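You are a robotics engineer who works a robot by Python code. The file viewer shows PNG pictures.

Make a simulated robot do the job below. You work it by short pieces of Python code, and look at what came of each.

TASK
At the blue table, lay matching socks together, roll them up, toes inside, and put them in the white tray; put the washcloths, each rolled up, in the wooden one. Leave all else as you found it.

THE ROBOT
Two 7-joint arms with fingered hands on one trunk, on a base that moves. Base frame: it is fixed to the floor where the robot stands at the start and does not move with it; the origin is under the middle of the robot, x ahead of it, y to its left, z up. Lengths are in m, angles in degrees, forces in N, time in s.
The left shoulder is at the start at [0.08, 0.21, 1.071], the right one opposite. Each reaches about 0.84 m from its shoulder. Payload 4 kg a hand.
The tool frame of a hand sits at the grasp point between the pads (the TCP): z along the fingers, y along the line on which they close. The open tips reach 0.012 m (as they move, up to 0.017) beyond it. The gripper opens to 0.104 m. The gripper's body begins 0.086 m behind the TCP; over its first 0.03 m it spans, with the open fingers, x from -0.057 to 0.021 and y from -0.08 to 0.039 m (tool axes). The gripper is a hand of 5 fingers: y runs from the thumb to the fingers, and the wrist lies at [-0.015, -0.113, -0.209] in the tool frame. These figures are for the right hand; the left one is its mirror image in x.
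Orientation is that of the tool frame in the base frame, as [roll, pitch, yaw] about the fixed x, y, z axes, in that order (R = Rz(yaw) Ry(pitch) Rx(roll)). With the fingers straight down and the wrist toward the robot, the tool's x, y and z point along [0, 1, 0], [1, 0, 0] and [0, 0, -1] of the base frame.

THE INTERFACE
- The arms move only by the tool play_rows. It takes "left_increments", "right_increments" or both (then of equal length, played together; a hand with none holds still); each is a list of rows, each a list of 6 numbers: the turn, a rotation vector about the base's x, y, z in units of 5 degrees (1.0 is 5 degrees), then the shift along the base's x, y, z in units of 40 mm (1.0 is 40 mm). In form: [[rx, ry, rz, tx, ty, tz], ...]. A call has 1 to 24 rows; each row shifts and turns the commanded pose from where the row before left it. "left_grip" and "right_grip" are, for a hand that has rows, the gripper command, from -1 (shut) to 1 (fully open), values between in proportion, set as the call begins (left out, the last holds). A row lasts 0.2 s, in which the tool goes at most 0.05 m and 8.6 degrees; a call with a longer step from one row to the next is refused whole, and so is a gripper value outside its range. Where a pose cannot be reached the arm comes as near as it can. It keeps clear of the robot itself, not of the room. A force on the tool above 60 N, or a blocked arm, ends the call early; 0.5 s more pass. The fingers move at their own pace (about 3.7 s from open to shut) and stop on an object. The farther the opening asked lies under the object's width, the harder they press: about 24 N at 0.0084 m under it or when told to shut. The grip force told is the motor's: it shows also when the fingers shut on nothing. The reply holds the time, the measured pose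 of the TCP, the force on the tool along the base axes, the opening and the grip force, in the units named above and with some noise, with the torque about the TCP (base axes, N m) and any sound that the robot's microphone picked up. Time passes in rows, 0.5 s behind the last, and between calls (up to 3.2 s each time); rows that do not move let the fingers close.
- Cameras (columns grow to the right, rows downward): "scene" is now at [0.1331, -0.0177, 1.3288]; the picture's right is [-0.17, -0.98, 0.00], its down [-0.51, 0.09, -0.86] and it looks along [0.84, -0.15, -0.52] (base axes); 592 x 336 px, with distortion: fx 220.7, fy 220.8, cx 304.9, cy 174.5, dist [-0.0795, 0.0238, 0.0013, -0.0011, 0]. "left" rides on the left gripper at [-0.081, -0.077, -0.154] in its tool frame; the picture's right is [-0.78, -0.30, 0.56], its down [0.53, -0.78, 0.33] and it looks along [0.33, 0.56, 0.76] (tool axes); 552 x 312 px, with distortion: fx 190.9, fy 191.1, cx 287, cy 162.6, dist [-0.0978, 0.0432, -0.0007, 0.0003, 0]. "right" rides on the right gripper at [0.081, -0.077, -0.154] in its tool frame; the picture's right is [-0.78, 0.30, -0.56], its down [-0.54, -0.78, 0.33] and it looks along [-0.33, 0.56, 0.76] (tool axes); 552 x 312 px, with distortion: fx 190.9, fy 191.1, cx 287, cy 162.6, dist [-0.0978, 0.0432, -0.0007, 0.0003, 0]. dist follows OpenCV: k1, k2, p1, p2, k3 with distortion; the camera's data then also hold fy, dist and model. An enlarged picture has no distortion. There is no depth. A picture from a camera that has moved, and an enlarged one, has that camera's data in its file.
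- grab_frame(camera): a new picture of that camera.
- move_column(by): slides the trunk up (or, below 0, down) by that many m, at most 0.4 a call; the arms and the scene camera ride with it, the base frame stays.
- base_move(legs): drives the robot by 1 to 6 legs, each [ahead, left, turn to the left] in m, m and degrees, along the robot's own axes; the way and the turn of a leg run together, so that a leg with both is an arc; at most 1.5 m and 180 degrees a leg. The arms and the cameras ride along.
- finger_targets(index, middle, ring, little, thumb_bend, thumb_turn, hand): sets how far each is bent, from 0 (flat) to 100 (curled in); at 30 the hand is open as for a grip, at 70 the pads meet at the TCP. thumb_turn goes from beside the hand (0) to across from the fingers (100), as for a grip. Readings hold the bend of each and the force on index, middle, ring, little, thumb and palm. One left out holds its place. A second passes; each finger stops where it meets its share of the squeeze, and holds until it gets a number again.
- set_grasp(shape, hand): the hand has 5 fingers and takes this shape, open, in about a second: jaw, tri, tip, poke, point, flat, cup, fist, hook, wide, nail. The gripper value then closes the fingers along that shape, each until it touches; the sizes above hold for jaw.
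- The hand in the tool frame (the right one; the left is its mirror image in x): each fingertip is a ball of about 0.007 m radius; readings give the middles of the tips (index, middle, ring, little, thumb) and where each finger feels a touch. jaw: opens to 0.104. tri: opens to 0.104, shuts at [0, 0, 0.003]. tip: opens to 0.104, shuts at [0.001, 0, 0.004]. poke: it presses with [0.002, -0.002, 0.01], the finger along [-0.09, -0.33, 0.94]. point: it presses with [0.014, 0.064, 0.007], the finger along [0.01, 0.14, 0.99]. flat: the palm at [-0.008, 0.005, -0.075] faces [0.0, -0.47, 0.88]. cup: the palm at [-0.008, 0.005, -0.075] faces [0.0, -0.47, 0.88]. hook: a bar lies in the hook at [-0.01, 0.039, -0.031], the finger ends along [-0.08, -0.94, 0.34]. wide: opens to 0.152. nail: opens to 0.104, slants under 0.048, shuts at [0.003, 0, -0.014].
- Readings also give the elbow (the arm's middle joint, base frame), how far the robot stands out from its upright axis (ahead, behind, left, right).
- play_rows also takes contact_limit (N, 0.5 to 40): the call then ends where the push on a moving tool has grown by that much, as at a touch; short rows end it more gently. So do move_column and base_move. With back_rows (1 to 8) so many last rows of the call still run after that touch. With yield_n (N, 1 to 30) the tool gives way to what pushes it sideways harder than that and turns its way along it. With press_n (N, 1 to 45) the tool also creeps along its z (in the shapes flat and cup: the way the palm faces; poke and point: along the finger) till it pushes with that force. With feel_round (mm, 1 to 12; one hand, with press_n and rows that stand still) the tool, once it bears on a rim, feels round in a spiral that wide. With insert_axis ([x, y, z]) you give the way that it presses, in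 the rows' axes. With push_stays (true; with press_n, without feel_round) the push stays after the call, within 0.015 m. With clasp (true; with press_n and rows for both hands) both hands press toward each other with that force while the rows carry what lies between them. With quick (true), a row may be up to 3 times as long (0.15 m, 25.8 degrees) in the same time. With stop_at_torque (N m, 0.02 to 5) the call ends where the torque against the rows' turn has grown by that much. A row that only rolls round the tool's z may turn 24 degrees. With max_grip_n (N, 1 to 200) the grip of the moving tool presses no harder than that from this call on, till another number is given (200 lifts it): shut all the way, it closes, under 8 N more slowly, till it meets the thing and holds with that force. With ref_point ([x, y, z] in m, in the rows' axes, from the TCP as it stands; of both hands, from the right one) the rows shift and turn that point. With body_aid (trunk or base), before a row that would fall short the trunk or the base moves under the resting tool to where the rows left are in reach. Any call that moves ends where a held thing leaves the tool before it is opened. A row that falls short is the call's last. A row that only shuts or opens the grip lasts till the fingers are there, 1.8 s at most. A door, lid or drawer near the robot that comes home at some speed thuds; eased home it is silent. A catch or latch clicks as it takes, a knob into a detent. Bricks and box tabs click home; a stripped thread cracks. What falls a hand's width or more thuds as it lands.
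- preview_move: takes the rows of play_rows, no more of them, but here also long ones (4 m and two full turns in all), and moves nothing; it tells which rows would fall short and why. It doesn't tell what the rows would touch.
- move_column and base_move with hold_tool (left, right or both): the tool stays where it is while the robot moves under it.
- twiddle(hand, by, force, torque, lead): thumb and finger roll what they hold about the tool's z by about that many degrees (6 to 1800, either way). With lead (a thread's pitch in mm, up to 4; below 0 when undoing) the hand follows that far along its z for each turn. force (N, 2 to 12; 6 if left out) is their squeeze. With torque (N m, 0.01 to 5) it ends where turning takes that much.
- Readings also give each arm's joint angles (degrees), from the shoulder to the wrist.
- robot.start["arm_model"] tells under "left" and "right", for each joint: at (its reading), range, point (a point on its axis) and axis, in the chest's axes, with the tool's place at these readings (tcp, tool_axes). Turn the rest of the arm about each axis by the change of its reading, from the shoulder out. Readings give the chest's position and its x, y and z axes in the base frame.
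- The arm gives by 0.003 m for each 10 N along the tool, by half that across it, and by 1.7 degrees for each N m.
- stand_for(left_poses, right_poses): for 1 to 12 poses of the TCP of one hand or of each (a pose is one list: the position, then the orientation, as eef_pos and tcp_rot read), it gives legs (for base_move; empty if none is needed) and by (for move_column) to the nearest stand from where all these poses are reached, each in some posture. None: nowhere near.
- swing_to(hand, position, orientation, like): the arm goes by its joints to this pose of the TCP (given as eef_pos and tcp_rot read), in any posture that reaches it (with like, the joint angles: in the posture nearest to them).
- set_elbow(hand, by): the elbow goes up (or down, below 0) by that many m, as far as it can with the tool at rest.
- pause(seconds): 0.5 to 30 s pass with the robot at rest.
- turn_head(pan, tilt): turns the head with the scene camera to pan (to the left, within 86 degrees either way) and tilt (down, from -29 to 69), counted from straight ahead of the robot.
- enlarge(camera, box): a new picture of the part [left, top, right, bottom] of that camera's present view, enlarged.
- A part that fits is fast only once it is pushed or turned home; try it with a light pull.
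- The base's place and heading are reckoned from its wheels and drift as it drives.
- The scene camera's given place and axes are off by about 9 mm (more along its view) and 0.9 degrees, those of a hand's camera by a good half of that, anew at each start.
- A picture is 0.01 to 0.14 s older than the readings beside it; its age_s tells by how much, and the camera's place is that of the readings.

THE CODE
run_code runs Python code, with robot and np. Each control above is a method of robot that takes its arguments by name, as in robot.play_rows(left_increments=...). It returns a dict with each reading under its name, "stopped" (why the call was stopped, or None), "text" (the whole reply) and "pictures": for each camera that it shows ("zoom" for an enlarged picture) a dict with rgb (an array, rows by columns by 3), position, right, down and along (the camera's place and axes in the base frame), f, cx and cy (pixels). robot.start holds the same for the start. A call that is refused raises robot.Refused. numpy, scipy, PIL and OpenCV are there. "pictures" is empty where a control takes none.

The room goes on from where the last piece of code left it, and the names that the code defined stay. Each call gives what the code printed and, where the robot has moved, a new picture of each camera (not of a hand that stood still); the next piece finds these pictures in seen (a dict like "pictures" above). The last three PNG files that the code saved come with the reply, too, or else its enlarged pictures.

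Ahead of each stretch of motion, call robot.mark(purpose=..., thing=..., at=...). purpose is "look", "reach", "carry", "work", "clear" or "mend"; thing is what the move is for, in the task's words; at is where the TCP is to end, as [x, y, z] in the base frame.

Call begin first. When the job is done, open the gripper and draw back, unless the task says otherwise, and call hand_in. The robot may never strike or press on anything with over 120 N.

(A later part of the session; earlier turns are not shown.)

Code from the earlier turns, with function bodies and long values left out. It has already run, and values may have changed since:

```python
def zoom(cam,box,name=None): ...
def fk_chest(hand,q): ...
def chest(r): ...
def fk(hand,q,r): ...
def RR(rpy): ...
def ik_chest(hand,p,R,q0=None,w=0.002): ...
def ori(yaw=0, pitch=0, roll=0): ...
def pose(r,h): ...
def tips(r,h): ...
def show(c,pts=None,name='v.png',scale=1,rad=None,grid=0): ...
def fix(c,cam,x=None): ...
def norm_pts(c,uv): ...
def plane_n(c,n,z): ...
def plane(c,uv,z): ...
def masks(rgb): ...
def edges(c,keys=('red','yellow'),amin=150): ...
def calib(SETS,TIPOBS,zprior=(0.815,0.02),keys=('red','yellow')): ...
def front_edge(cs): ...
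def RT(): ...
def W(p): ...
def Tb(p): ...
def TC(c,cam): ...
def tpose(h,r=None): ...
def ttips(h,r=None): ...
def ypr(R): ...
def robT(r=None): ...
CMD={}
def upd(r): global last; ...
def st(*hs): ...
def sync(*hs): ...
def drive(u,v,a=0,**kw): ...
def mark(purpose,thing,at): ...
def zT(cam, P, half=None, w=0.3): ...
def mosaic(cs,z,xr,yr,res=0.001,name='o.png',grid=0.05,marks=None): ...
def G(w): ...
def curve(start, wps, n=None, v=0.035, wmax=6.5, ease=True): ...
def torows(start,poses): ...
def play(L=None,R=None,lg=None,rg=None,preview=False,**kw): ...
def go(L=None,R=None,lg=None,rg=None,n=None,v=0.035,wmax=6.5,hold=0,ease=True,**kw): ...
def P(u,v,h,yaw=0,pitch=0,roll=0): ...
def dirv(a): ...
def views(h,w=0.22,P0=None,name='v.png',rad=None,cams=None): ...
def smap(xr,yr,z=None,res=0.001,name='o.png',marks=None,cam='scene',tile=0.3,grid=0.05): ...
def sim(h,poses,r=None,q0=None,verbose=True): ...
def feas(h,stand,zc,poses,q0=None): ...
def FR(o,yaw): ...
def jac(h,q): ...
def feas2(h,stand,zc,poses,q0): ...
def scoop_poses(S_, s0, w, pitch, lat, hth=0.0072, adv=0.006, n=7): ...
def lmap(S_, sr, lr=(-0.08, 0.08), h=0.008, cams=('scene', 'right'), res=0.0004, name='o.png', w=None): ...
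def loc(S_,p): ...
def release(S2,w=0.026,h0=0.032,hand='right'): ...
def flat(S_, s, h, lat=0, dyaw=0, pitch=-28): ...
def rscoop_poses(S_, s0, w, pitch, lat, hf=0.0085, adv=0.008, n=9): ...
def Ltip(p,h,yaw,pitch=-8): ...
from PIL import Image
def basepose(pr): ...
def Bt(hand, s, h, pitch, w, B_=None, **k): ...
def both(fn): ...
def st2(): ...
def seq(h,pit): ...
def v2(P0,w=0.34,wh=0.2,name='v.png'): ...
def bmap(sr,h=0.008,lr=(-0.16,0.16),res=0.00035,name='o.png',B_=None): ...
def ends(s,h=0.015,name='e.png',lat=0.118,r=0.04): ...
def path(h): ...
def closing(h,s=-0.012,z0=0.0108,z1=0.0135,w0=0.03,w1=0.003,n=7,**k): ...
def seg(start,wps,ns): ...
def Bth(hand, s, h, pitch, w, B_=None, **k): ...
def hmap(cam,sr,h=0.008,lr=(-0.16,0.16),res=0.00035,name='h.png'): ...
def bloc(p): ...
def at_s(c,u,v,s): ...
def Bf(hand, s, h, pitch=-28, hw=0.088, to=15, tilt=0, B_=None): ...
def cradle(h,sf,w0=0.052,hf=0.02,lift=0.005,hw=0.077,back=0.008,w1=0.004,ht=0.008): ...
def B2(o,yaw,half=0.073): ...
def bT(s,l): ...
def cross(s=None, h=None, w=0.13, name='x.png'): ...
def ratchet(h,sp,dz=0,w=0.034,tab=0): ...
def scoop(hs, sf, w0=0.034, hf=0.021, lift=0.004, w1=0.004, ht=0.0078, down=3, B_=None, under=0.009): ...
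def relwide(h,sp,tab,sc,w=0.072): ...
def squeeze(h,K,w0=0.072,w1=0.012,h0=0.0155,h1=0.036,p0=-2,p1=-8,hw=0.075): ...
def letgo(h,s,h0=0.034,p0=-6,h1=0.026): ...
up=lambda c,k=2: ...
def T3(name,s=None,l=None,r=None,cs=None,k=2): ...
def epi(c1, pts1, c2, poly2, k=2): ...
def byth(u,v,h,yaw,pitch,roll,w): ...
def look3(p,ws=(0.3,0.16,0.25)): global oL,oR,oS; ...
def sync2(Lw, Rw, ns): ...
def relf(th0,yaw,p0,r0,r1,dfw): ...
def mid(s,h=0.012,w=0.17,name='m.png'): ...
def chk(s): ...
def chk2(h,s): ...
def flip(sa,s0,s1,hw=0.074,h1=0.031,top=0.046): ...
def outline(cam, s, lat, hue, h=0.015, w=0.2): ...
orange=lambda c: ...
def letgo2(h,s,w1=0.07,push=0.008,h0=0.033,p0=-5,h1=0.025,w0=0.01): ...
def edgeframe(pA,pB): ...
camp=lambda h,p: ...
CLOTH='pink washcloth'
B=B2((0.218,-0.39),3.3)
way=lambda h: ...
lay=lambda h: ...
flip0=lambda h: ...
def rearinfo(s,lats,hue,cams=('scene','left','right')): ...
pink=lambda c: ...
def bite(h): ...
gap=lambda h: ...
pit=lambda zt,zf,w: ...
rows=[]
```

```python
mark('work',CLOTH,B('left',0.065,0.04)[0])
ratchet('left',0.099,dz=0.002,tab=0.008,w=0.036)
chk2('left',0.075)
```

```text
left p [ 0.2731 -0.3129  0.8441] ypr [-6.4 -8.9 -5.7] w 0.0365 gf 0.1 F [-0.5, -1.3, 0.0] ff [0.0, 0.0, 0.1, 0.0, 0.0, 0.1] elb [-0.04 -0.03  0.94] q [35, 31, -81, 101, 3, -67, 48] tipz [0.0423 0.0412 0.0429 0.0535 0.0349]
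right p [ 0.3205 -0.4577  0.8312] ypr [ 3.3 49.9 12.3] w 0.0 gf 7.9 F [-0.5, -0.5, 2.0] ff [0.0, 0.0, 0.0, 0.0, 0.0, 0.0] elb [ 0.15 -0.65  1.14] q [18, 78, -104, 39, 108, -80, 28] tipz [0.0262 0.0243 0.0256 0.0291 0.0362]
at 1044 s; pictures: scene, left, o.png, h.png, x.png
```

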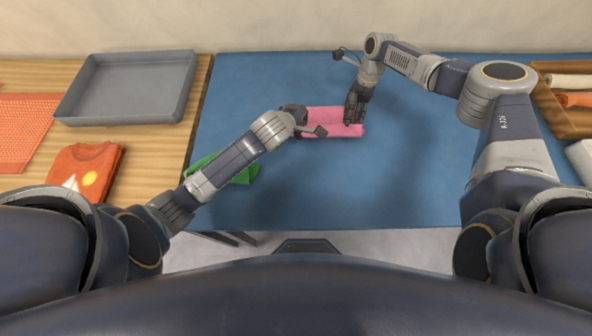

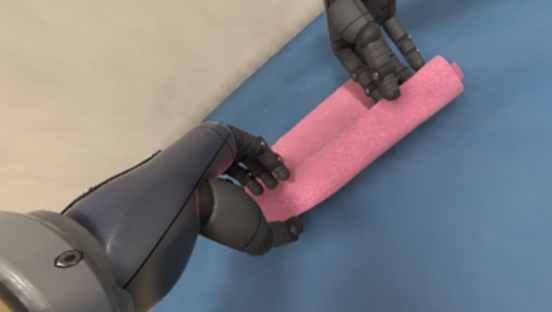

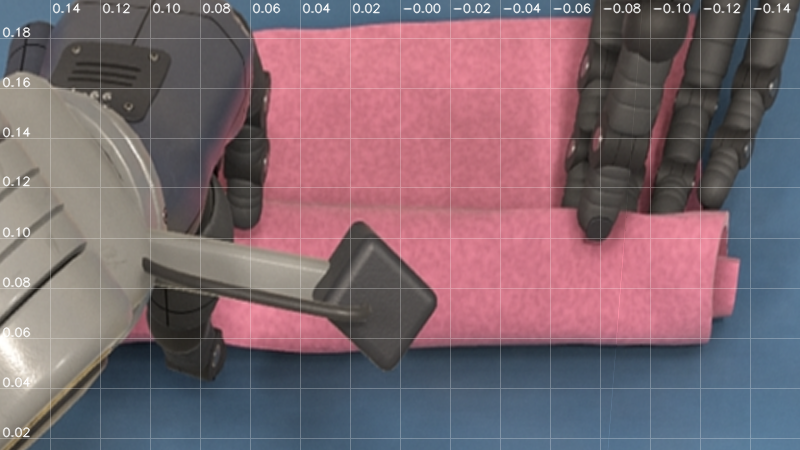

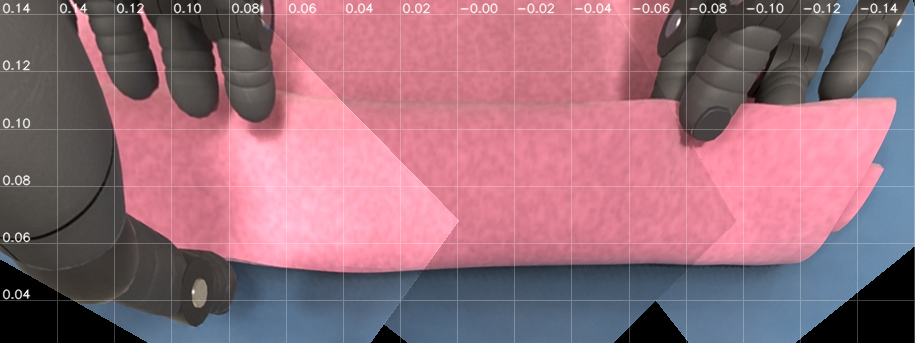

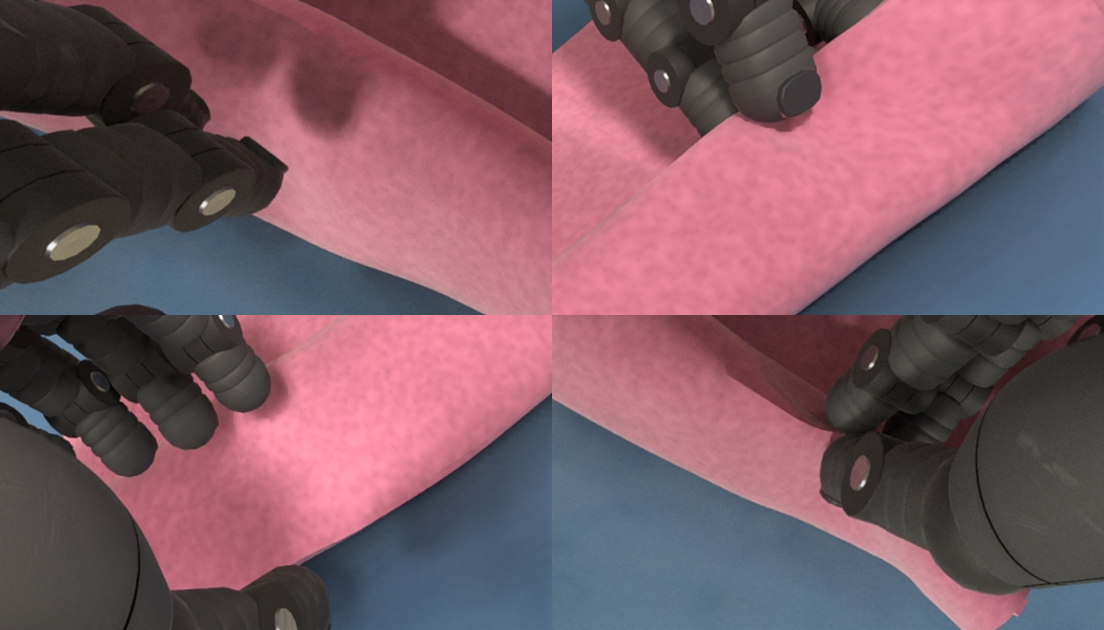

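```python
scoop(['left'],{'left':0.092},w0=0.036,hf=0.0135,lift=0.005,under=0.006,ht=0.0074)
st2();print(gap('left'));cross(0.08,0.018,w=0.14,name='x0.png')
```

```text
left p [ 0.293  -0.3118  0.8227] ypr [ -7.1 -18.1  -4.1] w 0.0 gf 4.0 F [0.4, -1.1, 1.7] ff [0.1, 0.1, 0.0, 0.1, 0.0, 0.1] elb [-0.08 -0.04  0.93] q [40, 25, -86, 97, -10, -54, 50] tipz [0.0186 0.0162 0.0193 0.0294 0.0118]
right p [ 0.3203 -0.4575  0.8316] ypr [ 3.4 49.8 12.5] w 0.0 gf 8.2 F [-0.5, 0.0, 1.6] ff [0.0, 0.1, 0.0, 0.1, 0.0, 0.1] elb [ 0.15 -0.65  1.14] q [18, 78, -104, 39, 108, -80, 28] tipz [0.0266 0.0247 0.0259 0.0294 0.0366]
0.01925
at 1047 s; pictures: scene, left, x0.png
```

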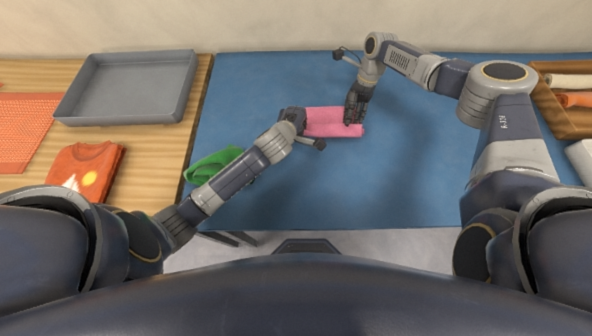

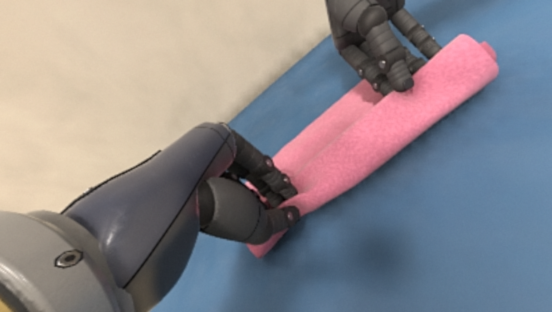

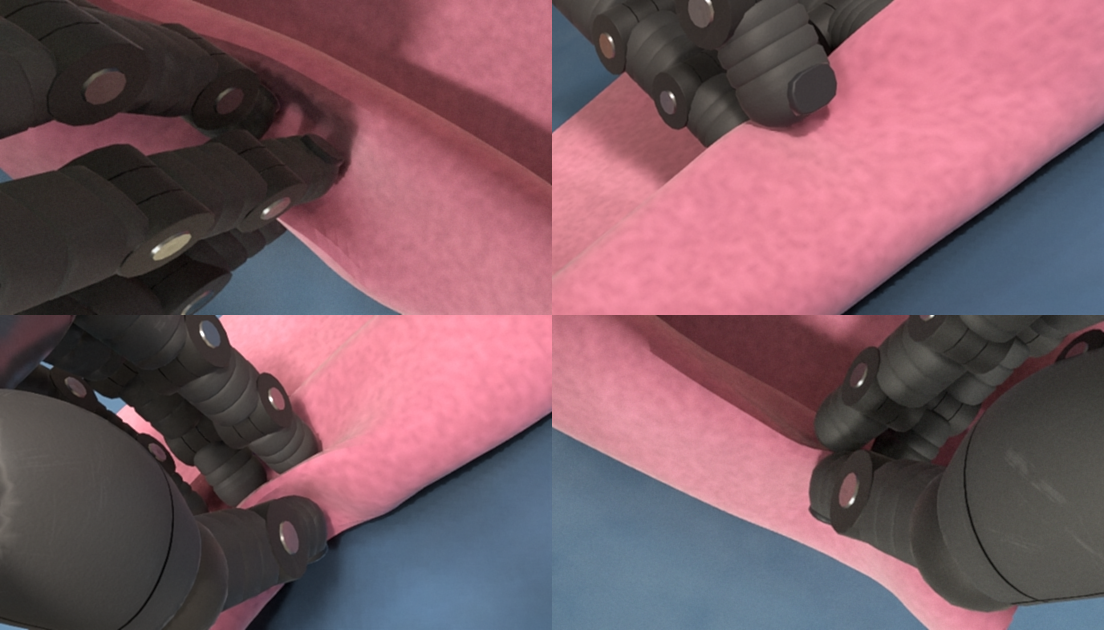

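```python
mark('work',CLOTH,B('right',0.065,0.04)[0])
ratchet('right',0.099,dz=0.002,tab=0.008,w=0.036)
st2();hmap('right',(0.02,0.14),0.012);cross(0.075,0.018,w=0.14)
```

```text
left p [ 0.2924 -0.3114  0.8223] ypr [ -7.1 -18.   -4.1] w 0.0 gf 7.7 F [-0.3, -2.0, 2.3] ff [0.0, 0.1, 0.1, 0.0, 0.0, 0.0] elb [-0.08 -0.04  0.93] q [40, 25, -86, 97, -10, -54, 50] tipz [0.0179 0.0161 0.0189 0.029  0.0123]
right p [ 0.2818 -0.4594  0.8433] ypr [13.4 -8.7  5.5] w 0.036 gf 0.0 F [-2.2, 0.9, -0.4] ff [0.0, 0.0, 0.1, 0.1, 0.0, 0.0] elb [ 0.06 -0.79  1.14] q [51, 76, -118, 107, 18, -45, 84] tipz [0.042  0.0402 0.0427 0.0522 0.0351]
at 1050 s; pictures: scene, right, h.png, x.png
```

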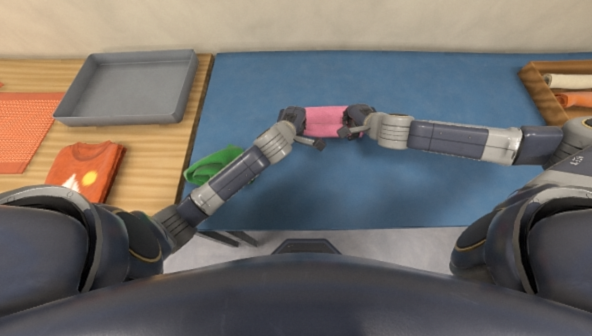

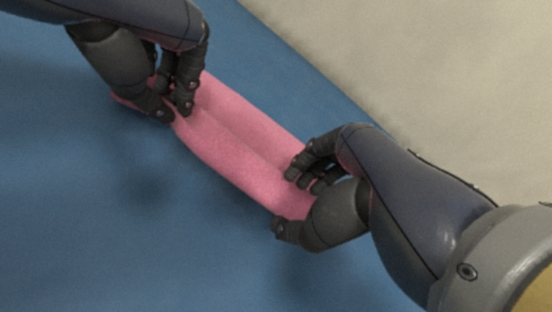

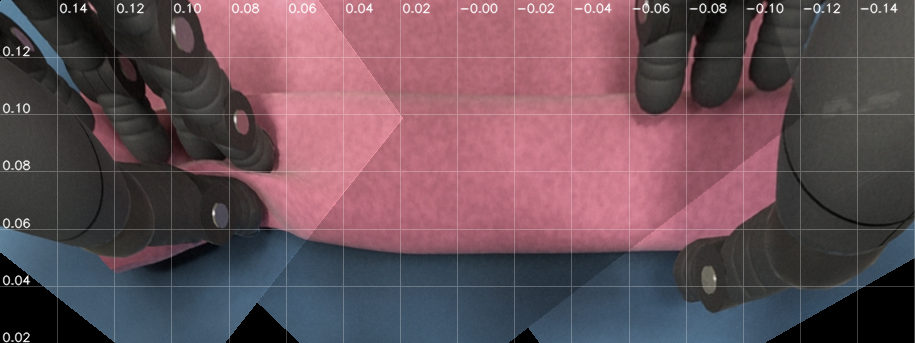

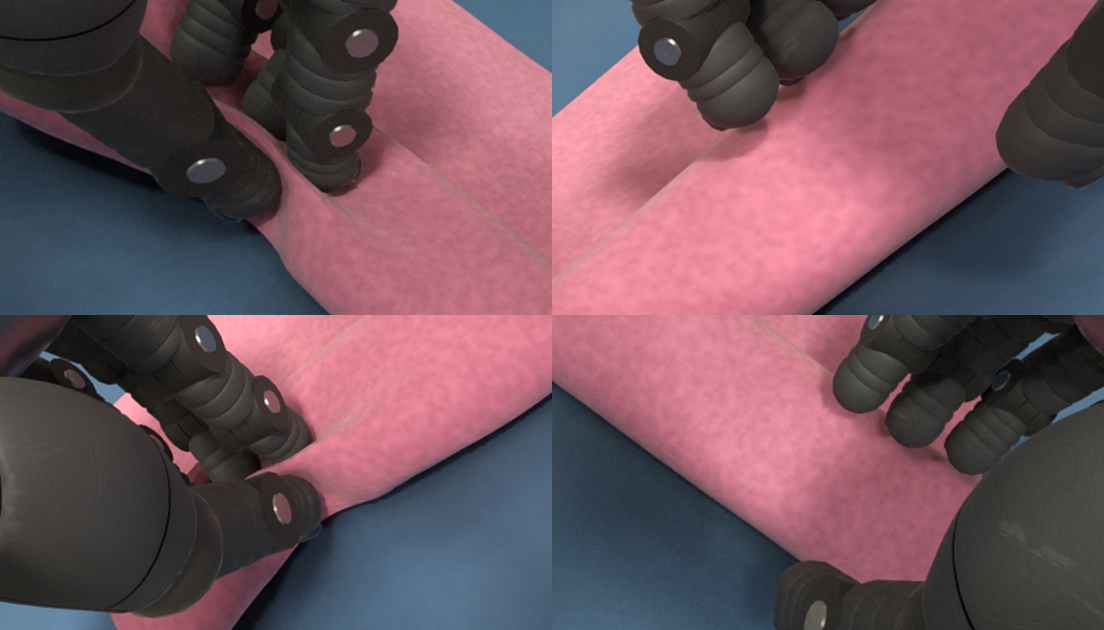

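```python
scoop(['right'],{'right':0.091},w0=0.036,hf=0.0135,lift=0.005,under=0.006,ht=0.0081)
st2();g=gap('right');print(g);cross(0.08,0.018,w=0.14,name='x0.png')
if g>0.0165:
    flip(0.078,0.052,0.103,top=0.042,h1=0.03)
    print(gap('left'),gap('right'));st2();bmap((0.0,0.22),0.008,(-0.16,0.16),res=0.0005);ends(0.08,0.015,lat=0.125)
```

```text
left p [ 0.2921 -0.3116  0.8226] ypr [ -7.1 -18.1  -4.1] w 0.0 gf 7.6 F [0.8, -1.6, 1.8] ff [0.0, 0.0, 0.0, 0.0, 0.1, 0.0] elb [-0.08 -0.04  0.93] q [40, 25, -86, 97, -10, -54, 50] tipz [0.0182 0.0164 0.0192 0.0293 0.0126]
right p [ 0.3005 -0.4569  0.8228] ypr [ 13.9 -18.5   3.8] w 0.0 gf 7.8 F [-0.3, 2.9, 4.6] ff [0.0, 0.0, 0.0, 0.1, 0.0, 0.0] elb [ 0.03 -0.79  1.08] q [55, 64, -120, 103, -5, -43, 88] tipz [0.0183 0.0158 0.0182 0.0297 0.0114]
0.02165
0.01615 0.014950000000000001
left p [ 0.3172 -0.3096  0.832 ] ypr [  3.4  50.  -12.8] w 0.0 gf 7.9 F [-1.9, -0.1, 0.8] ff [0.1, 0.1, 0.1, 0.0, 0.0, 0.1] elb [ 0.11 -0.12  1.06] q [-2, 66, -50, 28, 59, -92, 33] tipz [0.0269 0.0235 0.0262 0.0297 0.0378]
right p [ 0.3255 -0.4582  0.8314] ypr [ 3.2 49.8 12.3] w 0.0 gf 7.9 F [-1.8, -1.0, 0.3] ff [0.0, 0.1, 0.0, 0.0, 0.0, 0.0] elb [ 0.16 -0.65  1.15] q [16, 80, -110, 38, 113, -78, 26] tipz [0.0263 0.0244 0.0261 0.0302 0.0371]
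at 1057 s; pictures: scene, right, left, x0.png, o.png, e.png
```

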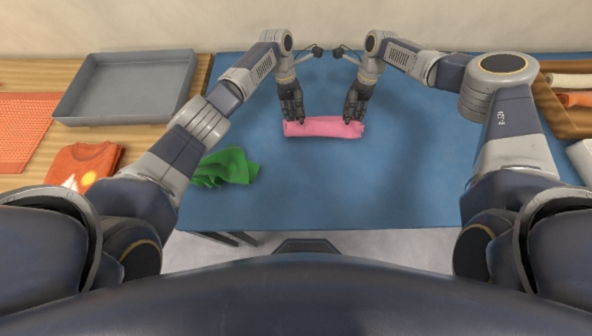

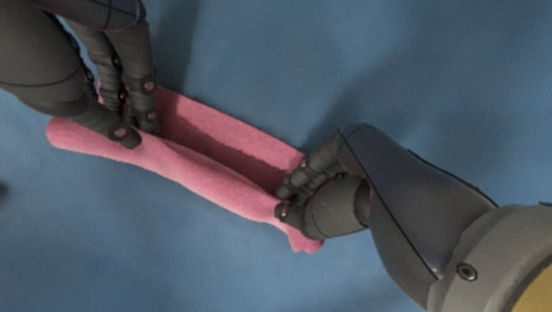

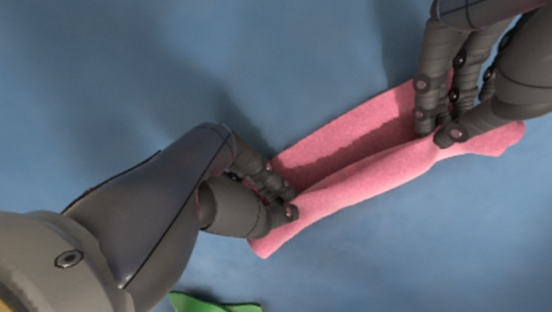

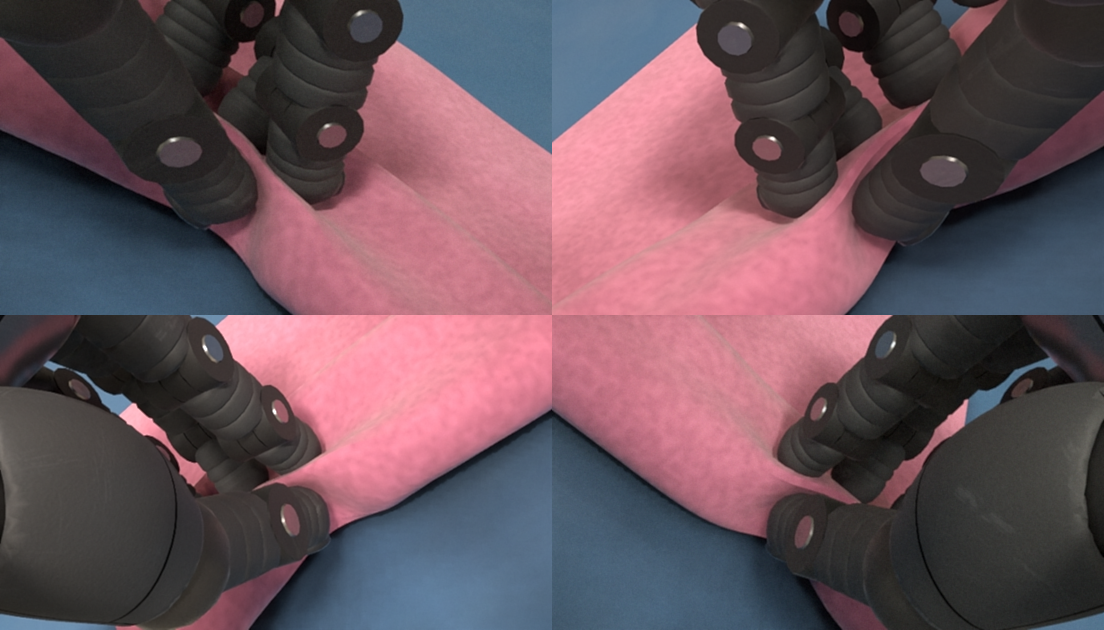

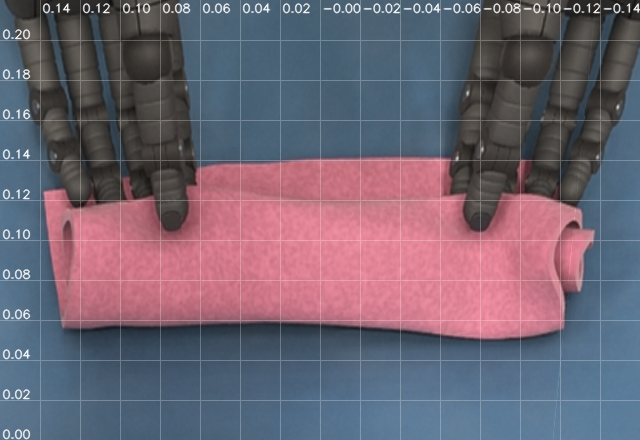

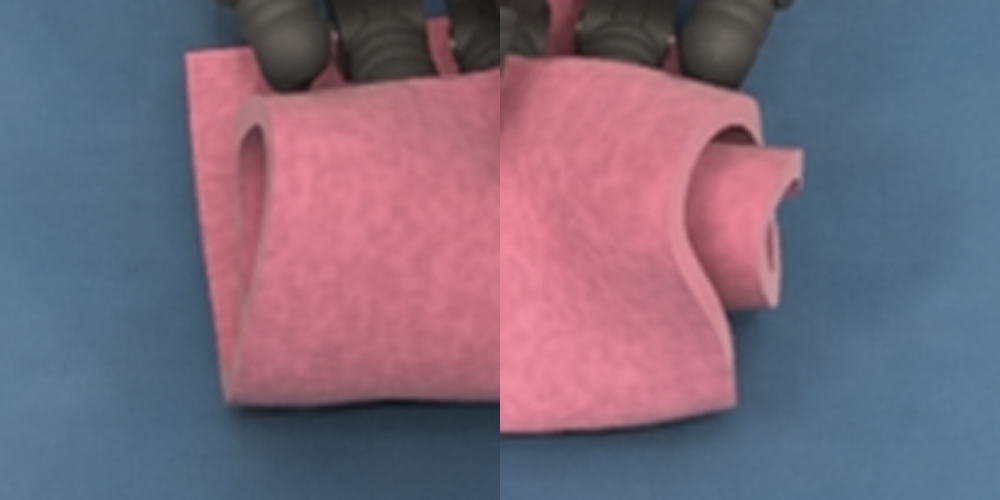

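```python
mark('work',CLOTH,B('left',0.06,0.04)[0])
go(**both(lambda h:[B(h,0.095,0.029,51,hw=0.074)]),n=2,ease=False)
ratchet('left',0.096,dz=0.003,tab=0.01,w=0.037)
st2();hmap('left',(0.02,0.14),0.012);cross(0.075,0.018,w=0.14)
```

```text
left p [ 0.2698 -0.3128  0.8445] ypr [-6.7 -9.  -5.7] w 0.0367 gf 0.2 F [0.3, -0.2, 0.0] ff [0.0, 0.0, 0.0, 0.0, 0.1, 0.0] elb [-0.05 -0.03  0.94] q [36, 32, -82, 102, 4, -67, 48] tipz [0.0428 0.042  0.0441 0.0548 0.035 ]
right p [ 0.3179 -0.4584  0.83  ] ypr [ 3.2 50.9 12.4] w 0.0 gf 7.9 F [-1.4, -0.9, 1.4] ff [0.1, 0.0, 0.1, 0.0, 0.0, 0.1] elb [ 0.16 -0.65  1.15] q [17, 80, -109, 38, 113, -79, 27] tipz [0.0249 0.023  0.0248 0.0287 0.0359]
at 1060 s; pictures: scene, right, left, h.png, x.png
```

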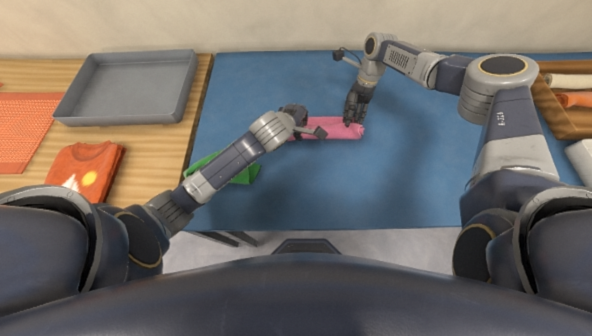

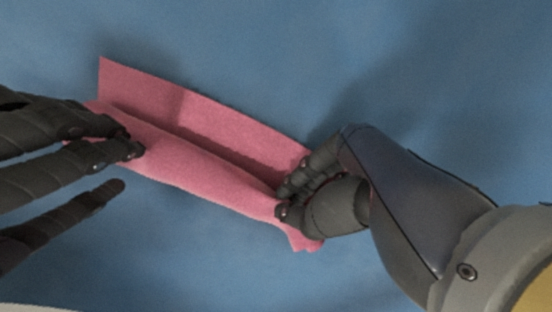

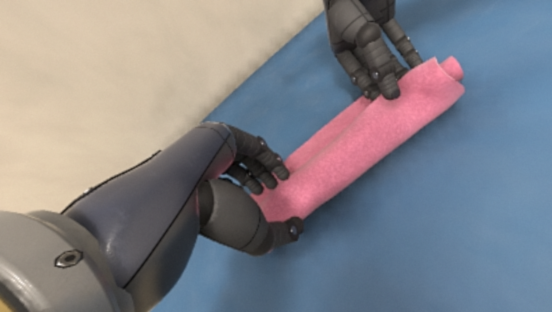

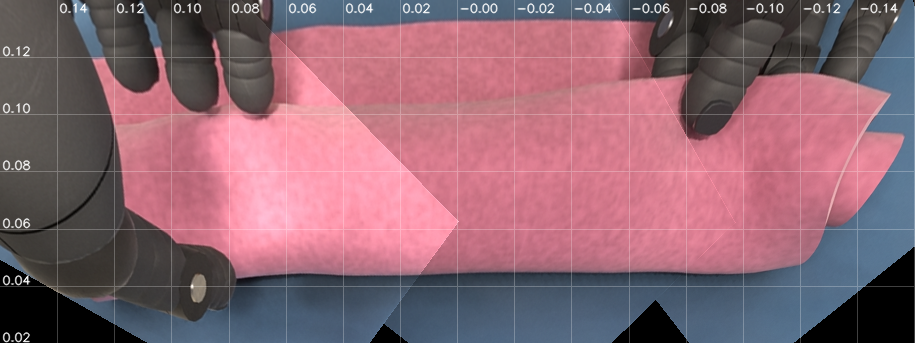

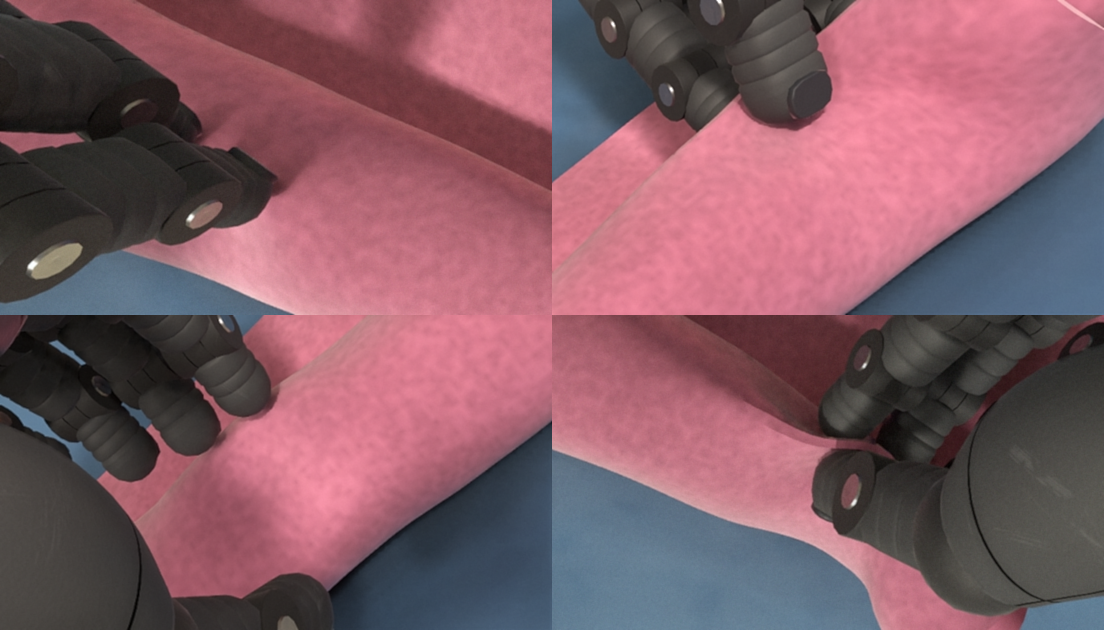

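```python
scoop(['left'],{'left':0.081},w0=0.037,hf=0.017,lift=0.004,under=0.007,ht=0.0074)
g=gap('left');print(g);cross(0.07,0.018,w=0.14,name='x0.png')
if g>0.0165:
    mark('work',CLOTH,B('right',0.06,0.04)[0])
    ratchet('right',0.096,dz=0.004,tab=0.012,w=0.037)
    st2();hmap('right',(0.02,0.14),0.012);cross(0.075,0.018,w=0.14)
```

```text
0.02265
left p [ 0.2808 -0.312   0.8238] ypr [ -7.2 -21.3  -3.3] w 0.0 gf 7.9 F [0.4, -1.6, 1.8] ff [0.0, 0.0, 0.0, 0.1, 0.1, 0.1] elb [-0.1  -0.04  0.92] q [47, 22, -94, 99, -17, -52, 52] tipz [0.0189 0.0182 0.0198 0.0313 0.0116]
right p [ 0.2778 -0.46    0.845 ] ypr [13.4 -9.1  5.6] w 0.0356 gf 0.1 F [0.9, 0.3, 1.1] ff [0.0, 0.0, 0.0, 0.0, 0.0, 0.0] elb [ 0.06 -0.79  1.15] q [50, 79, -121, 108, 16, -44, 90] tipz [0.0437 0.0424 0.0449 0.0549 0.0368]
at 1065 s; pictures: scene, right, left, x0.png, h.png, x.png
```

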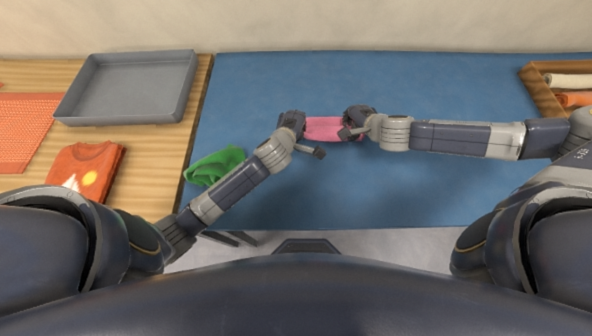

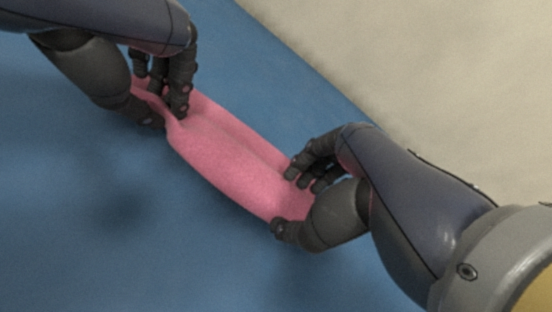

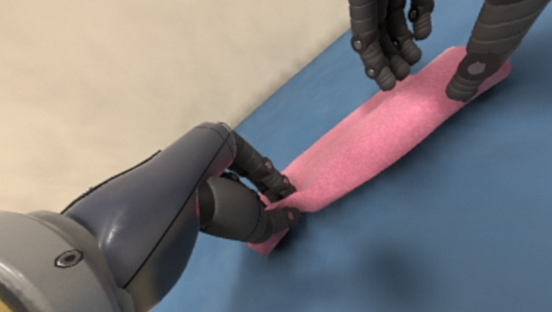

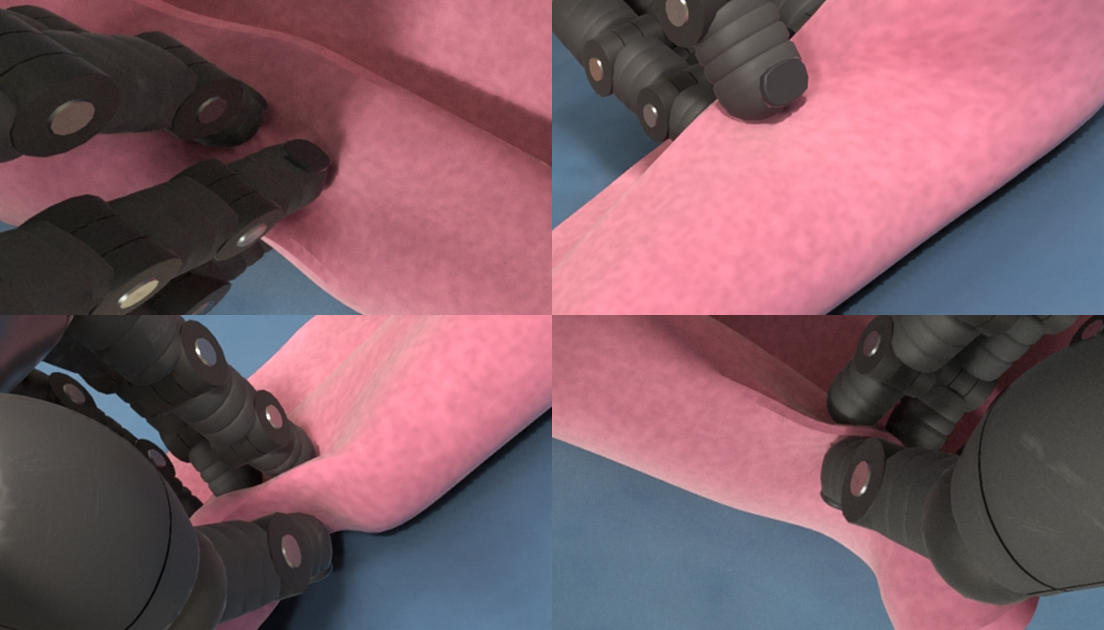

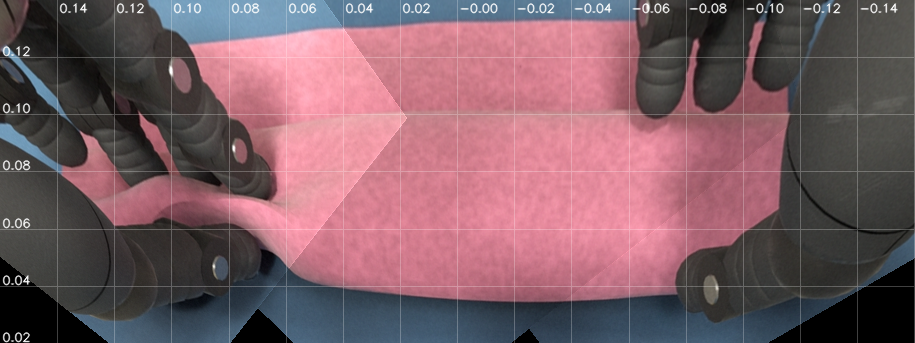

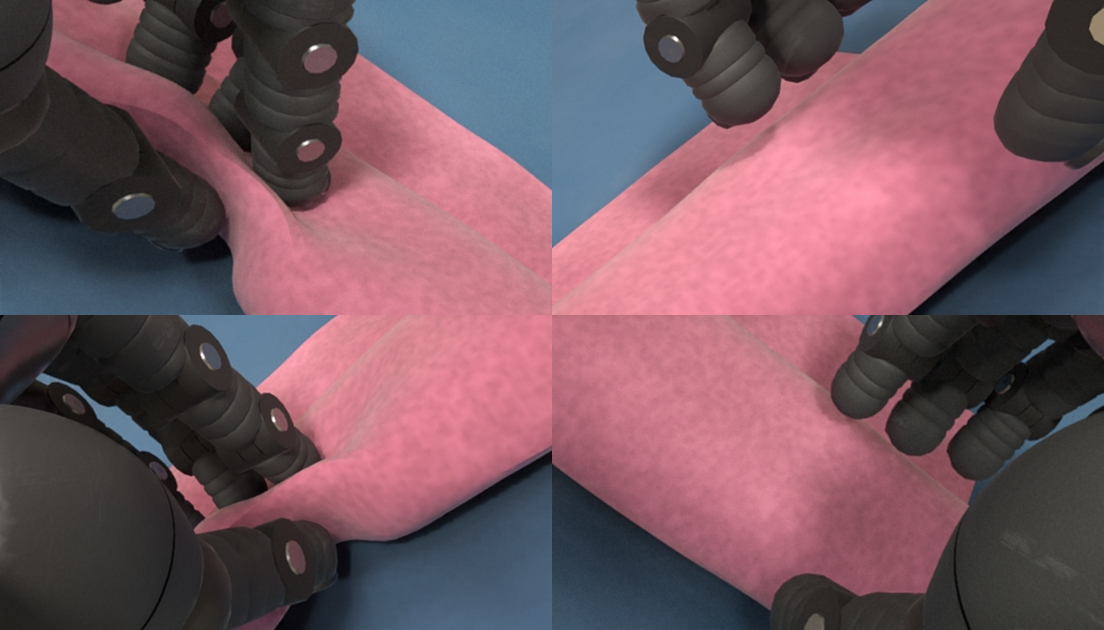

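```python
scoop(['right'],{'right':0.077},w0=0.036,hf=0.017,lift=0.004,under=0.007,ht=0.0081)
g=gap('right');print(g);cross(0.07,0.018,w=0.14,name='x0.png')
if g>0.0165:
    flip(0.065,0.052,0.105,top=0.044,h1=0.031)
    print(gap('left'),gap('right'));st2();bmap((0.0,0.2),0.008,(-0.16,0.16),res=0.0005);ends(0.08,0.015,lat=0.125)
```

```text
0.02325
0.02125 0.01875
left p [ 0.319  -0.3092  0.8333] ypr [  3.6  50.  -12.2] w 0.0 gf 8.3 F [-2.1, -0.9, 1.3] ff [0.0, 0.0, 0.0, 0.0, 0.0, 0.0] elb [ 0.12 -0.13  1.06] q [-3, 66, -50, 27, 59, -92, 32] tipz [0.0278 0.022  0.0279 0.0317 0.0424]
right p [ 0.328  -0.458   0.8325] ypr [ 3.3 49.9 12.3] w 0.0 gf 7.7 F [-0.8, 1.0, 1.8] ff [0.0, 0.1, 0.1, 0.1, 0.1, 0.0] elb [ 0.16 -0.64  1.16] q [15, 81, -113, 36, 118, -78, 25] tipz [0.0272 0.024  0.0261 0.03   0.0402]
at 1072 s; pictures: scene, right, left, x0.png, o.png, e.png
```

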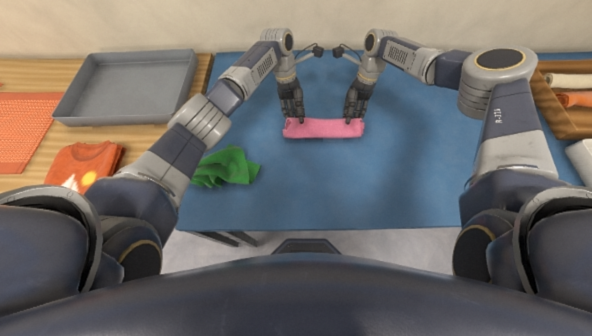

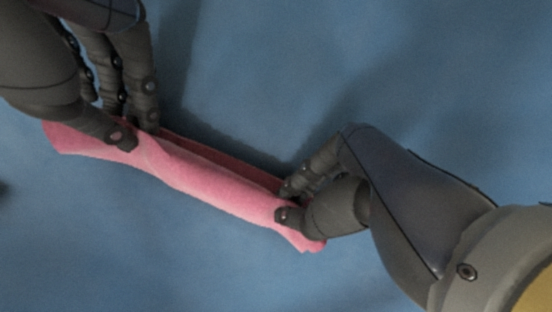

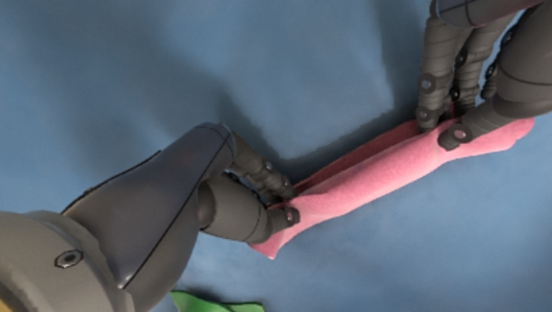

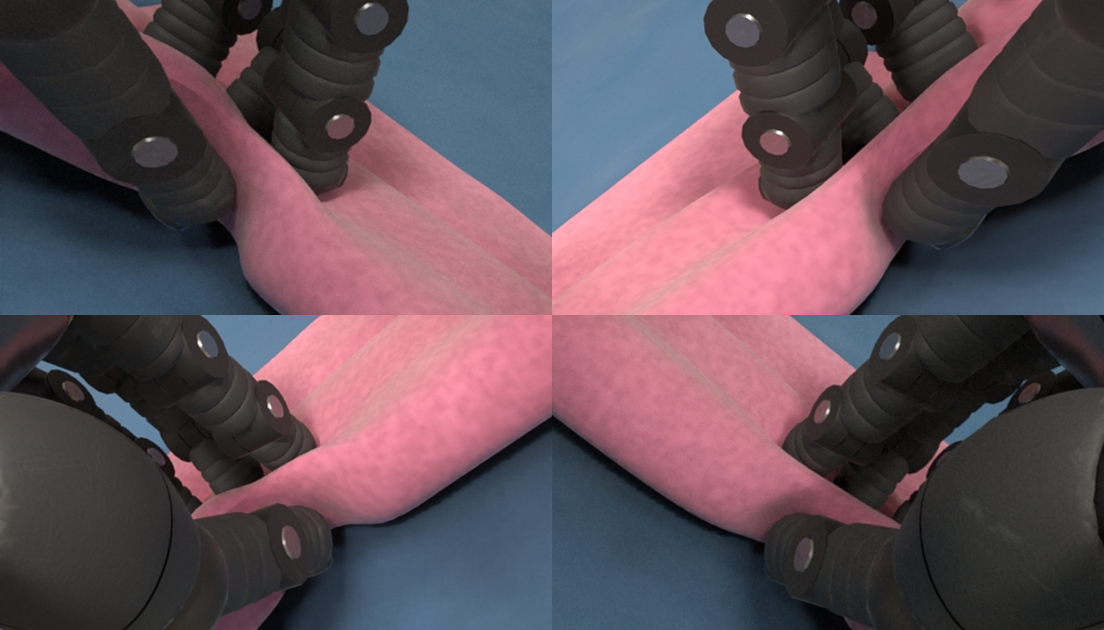

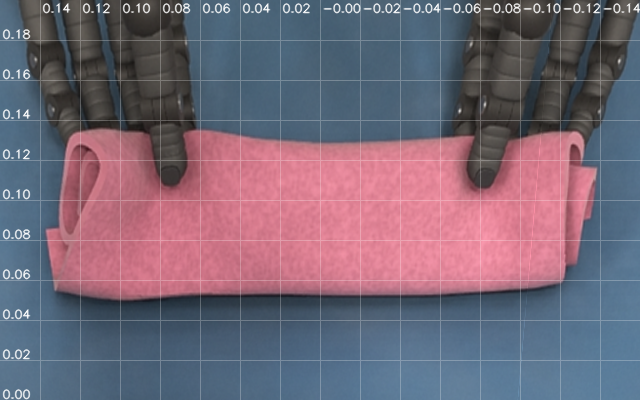

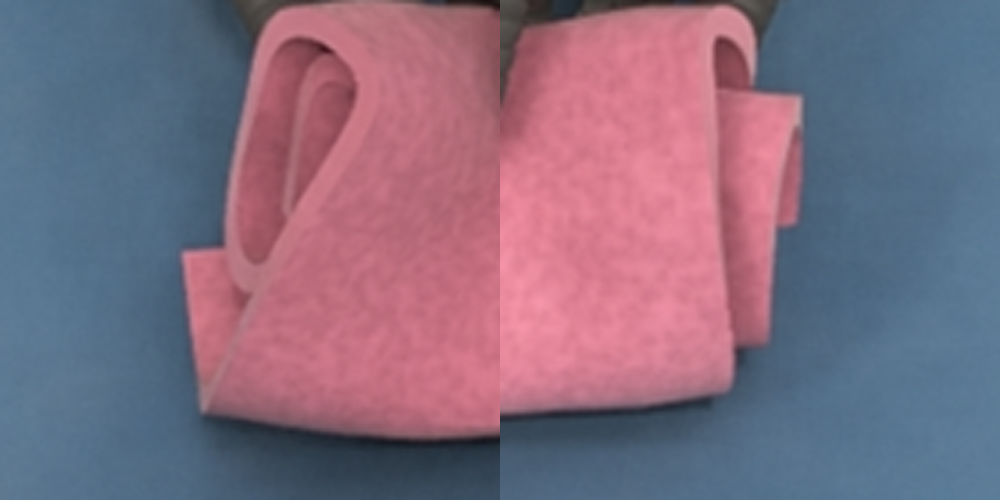

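```python
mark('clear',CLOTH,B('right',0.08,0.05)[0])
k={K_:curve(CMD[h],[B(h,0.1,0.031,50,hw=0.074)],2,ease=False) for h,K_ in (('left','L'),('right','R'))}
play(**k)
play(L=relwide('left',0.1,0.016,0.08,0.078),R=relwide('right',0.1,0.016,0.08,0.078),lg=G(0.078),rg=G(0.078))
st2();bmap((0.01,0.17),0.008,(-0.16,0.16),res=0.0004);cross(0.08,0.018,w=0.17)
for lat in (0.035,-0.035):
    for cm in ('left','right'):
        print(lat,cm,[(round((x-a)/(b-h),2),round(x,4),ok) for a,b,x,h,ok in outline(cm,0.082,lat,pink)])
Image.open('o.png').save('o2.png')
```

```text
left p [ 0.2939 -0.311   0.8487] ypr [-6.8 -3.9 -6.5] w 0.0781 gf 0.1 F [0.9, -1.6, 0.5] ff [0.1, 0.1, 0.1, 0.0, 0.0, 0.0] elb [-0.01 -0.03  0.97] q [29, 39, -76, 95, 15, -69, 47] tipz [0.0465 0.0442 0.0468 0.0588 0.0398]
right p [ 0.3021 -0.4583  0.8485] ypr [13.2 -4.4  6.4] w 0.0783 gf 0.0 F [-1.3, 1.6, 2.1] ff [0.0, 0.1, 0.0, 0.1, 0.0, 0.0] elb [ 0.09 -0.77  1.2 ] q [43, 88, -123, 101, 30, -37, 90] tipz [0.0466 0.0452 0.046  0.0597 0.0389]
0.035 left [(np.float64(0.39), np.float64(0.0552), True), (np.float64(0.74), np.float64(0.1191), True)]
0.035 right [(np.float64(0.41), np.float64(0.0549), True), (np.float64(0.75), np.float64(0.1185), True)]
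-0.035 left [(np.float64(0.38), np.float64(0.0543), True), (np.float64(0.74), np.float64(0.1191), True)]
-0.035 right [(np.float64(0.4), np.float64(0.0543), True), (np.float64(0.75), np.float64(0.1194), True)]
at 1076 s; pictures: scene, right, left, o.png, x.png, o2.png
```

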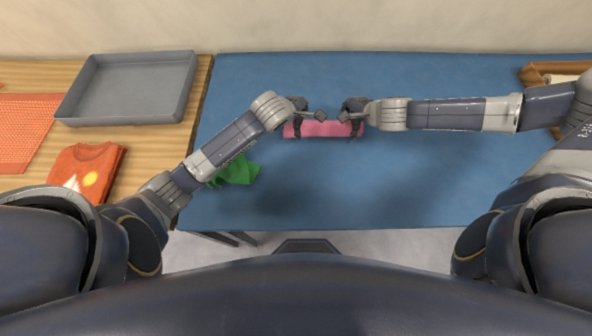

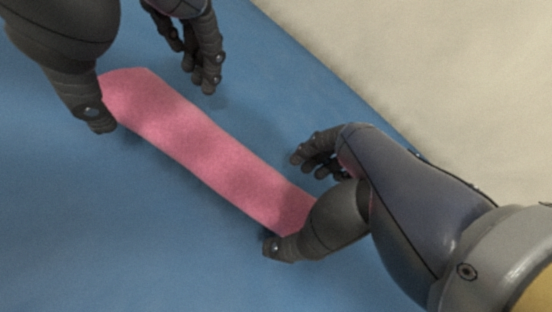

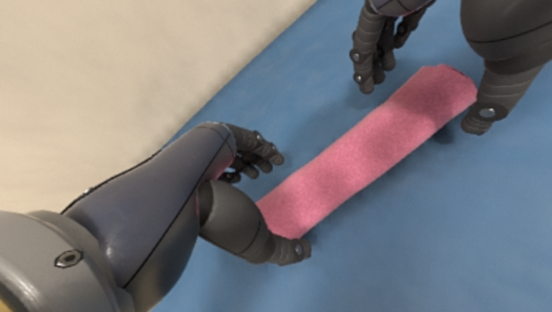

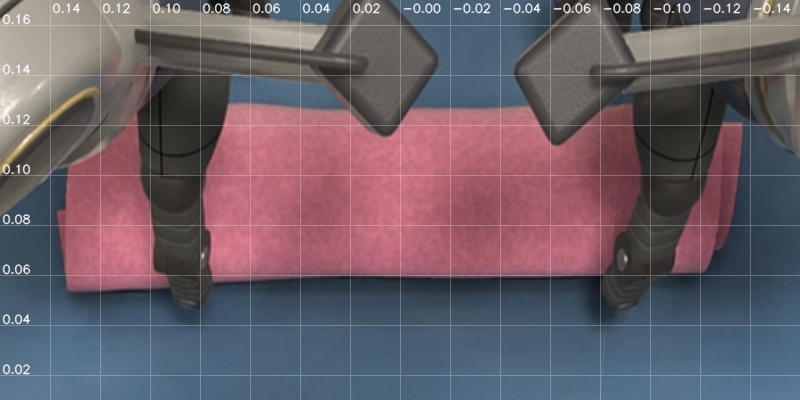

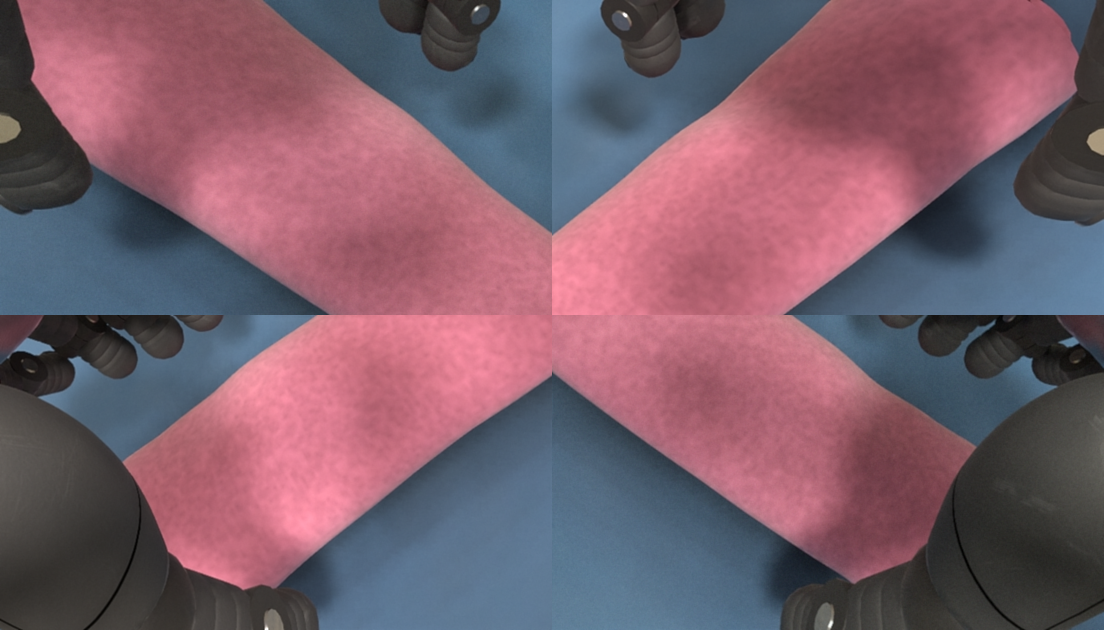

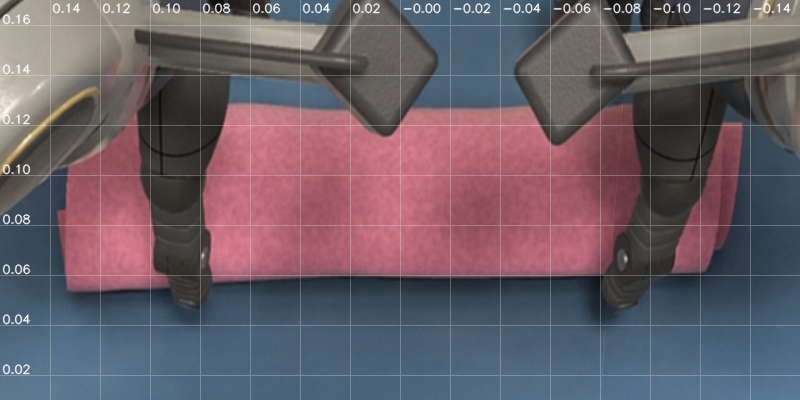

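```python
o=(B('left',0.084,0)[0]+B('right',0.084,0)[0])/2
K=B2((o[0],o[1]+0.001),3.8,half=0.075)
mark('reach','pink washcloth roll',K('right',0,0.0145)[0])
go(**both(lambda h:[K(h,0,0.0145,-2)]),n=4)
mark('carry','pink washcloth roll',K('right',0.03,0.14)[0])
k=both(lambda h:squeeze(h,K,w0=0.078,w1=0.011,h0=0.0145,h1=0.031))
play(**k,lg=G(0.011),rg=G(0.011),max_grip_n=8)
st2();print(gap('left'),gap('right'));cross(w=0.17);ends(0.084,0.035,lat=0.125,r=0.05)
```

```text
left p [ 0.2971 -0.3091  0.8333] ypr [-6.2 -8.  -5.8] w 0.008 gf 1.1 F [-0.1, -3.6, -1.5] ff [0.0, 0.0, 0.1, 0.0, 0.0, 0.0] elb [-0.03 -0.03  0.95] q [32, 35, -79, 95, 7, -64, 48] tipz [0.0287 0.0261 0.0275 0.0398 0.0247]
right p [ 0.3073 -0.4591  0.8324] ypr [13.8 -7.9  5.7] w 0.005 gf 0.1 F [-0.6, 2.8, 0.9] ff [0.0, 0.0, 0.0, 0.0, 0.0, 0.0] elb [ 0.09 -0.77  1.17] q [45, 82, -123, 100, 20, -38, 91] tipz [0.0283 0.0253 0.0269 0.038  0.0246]
0.030500000000000003 0.028249999999999997
at 1083 s; pictures: scene, right, left, x.png, e.png
```

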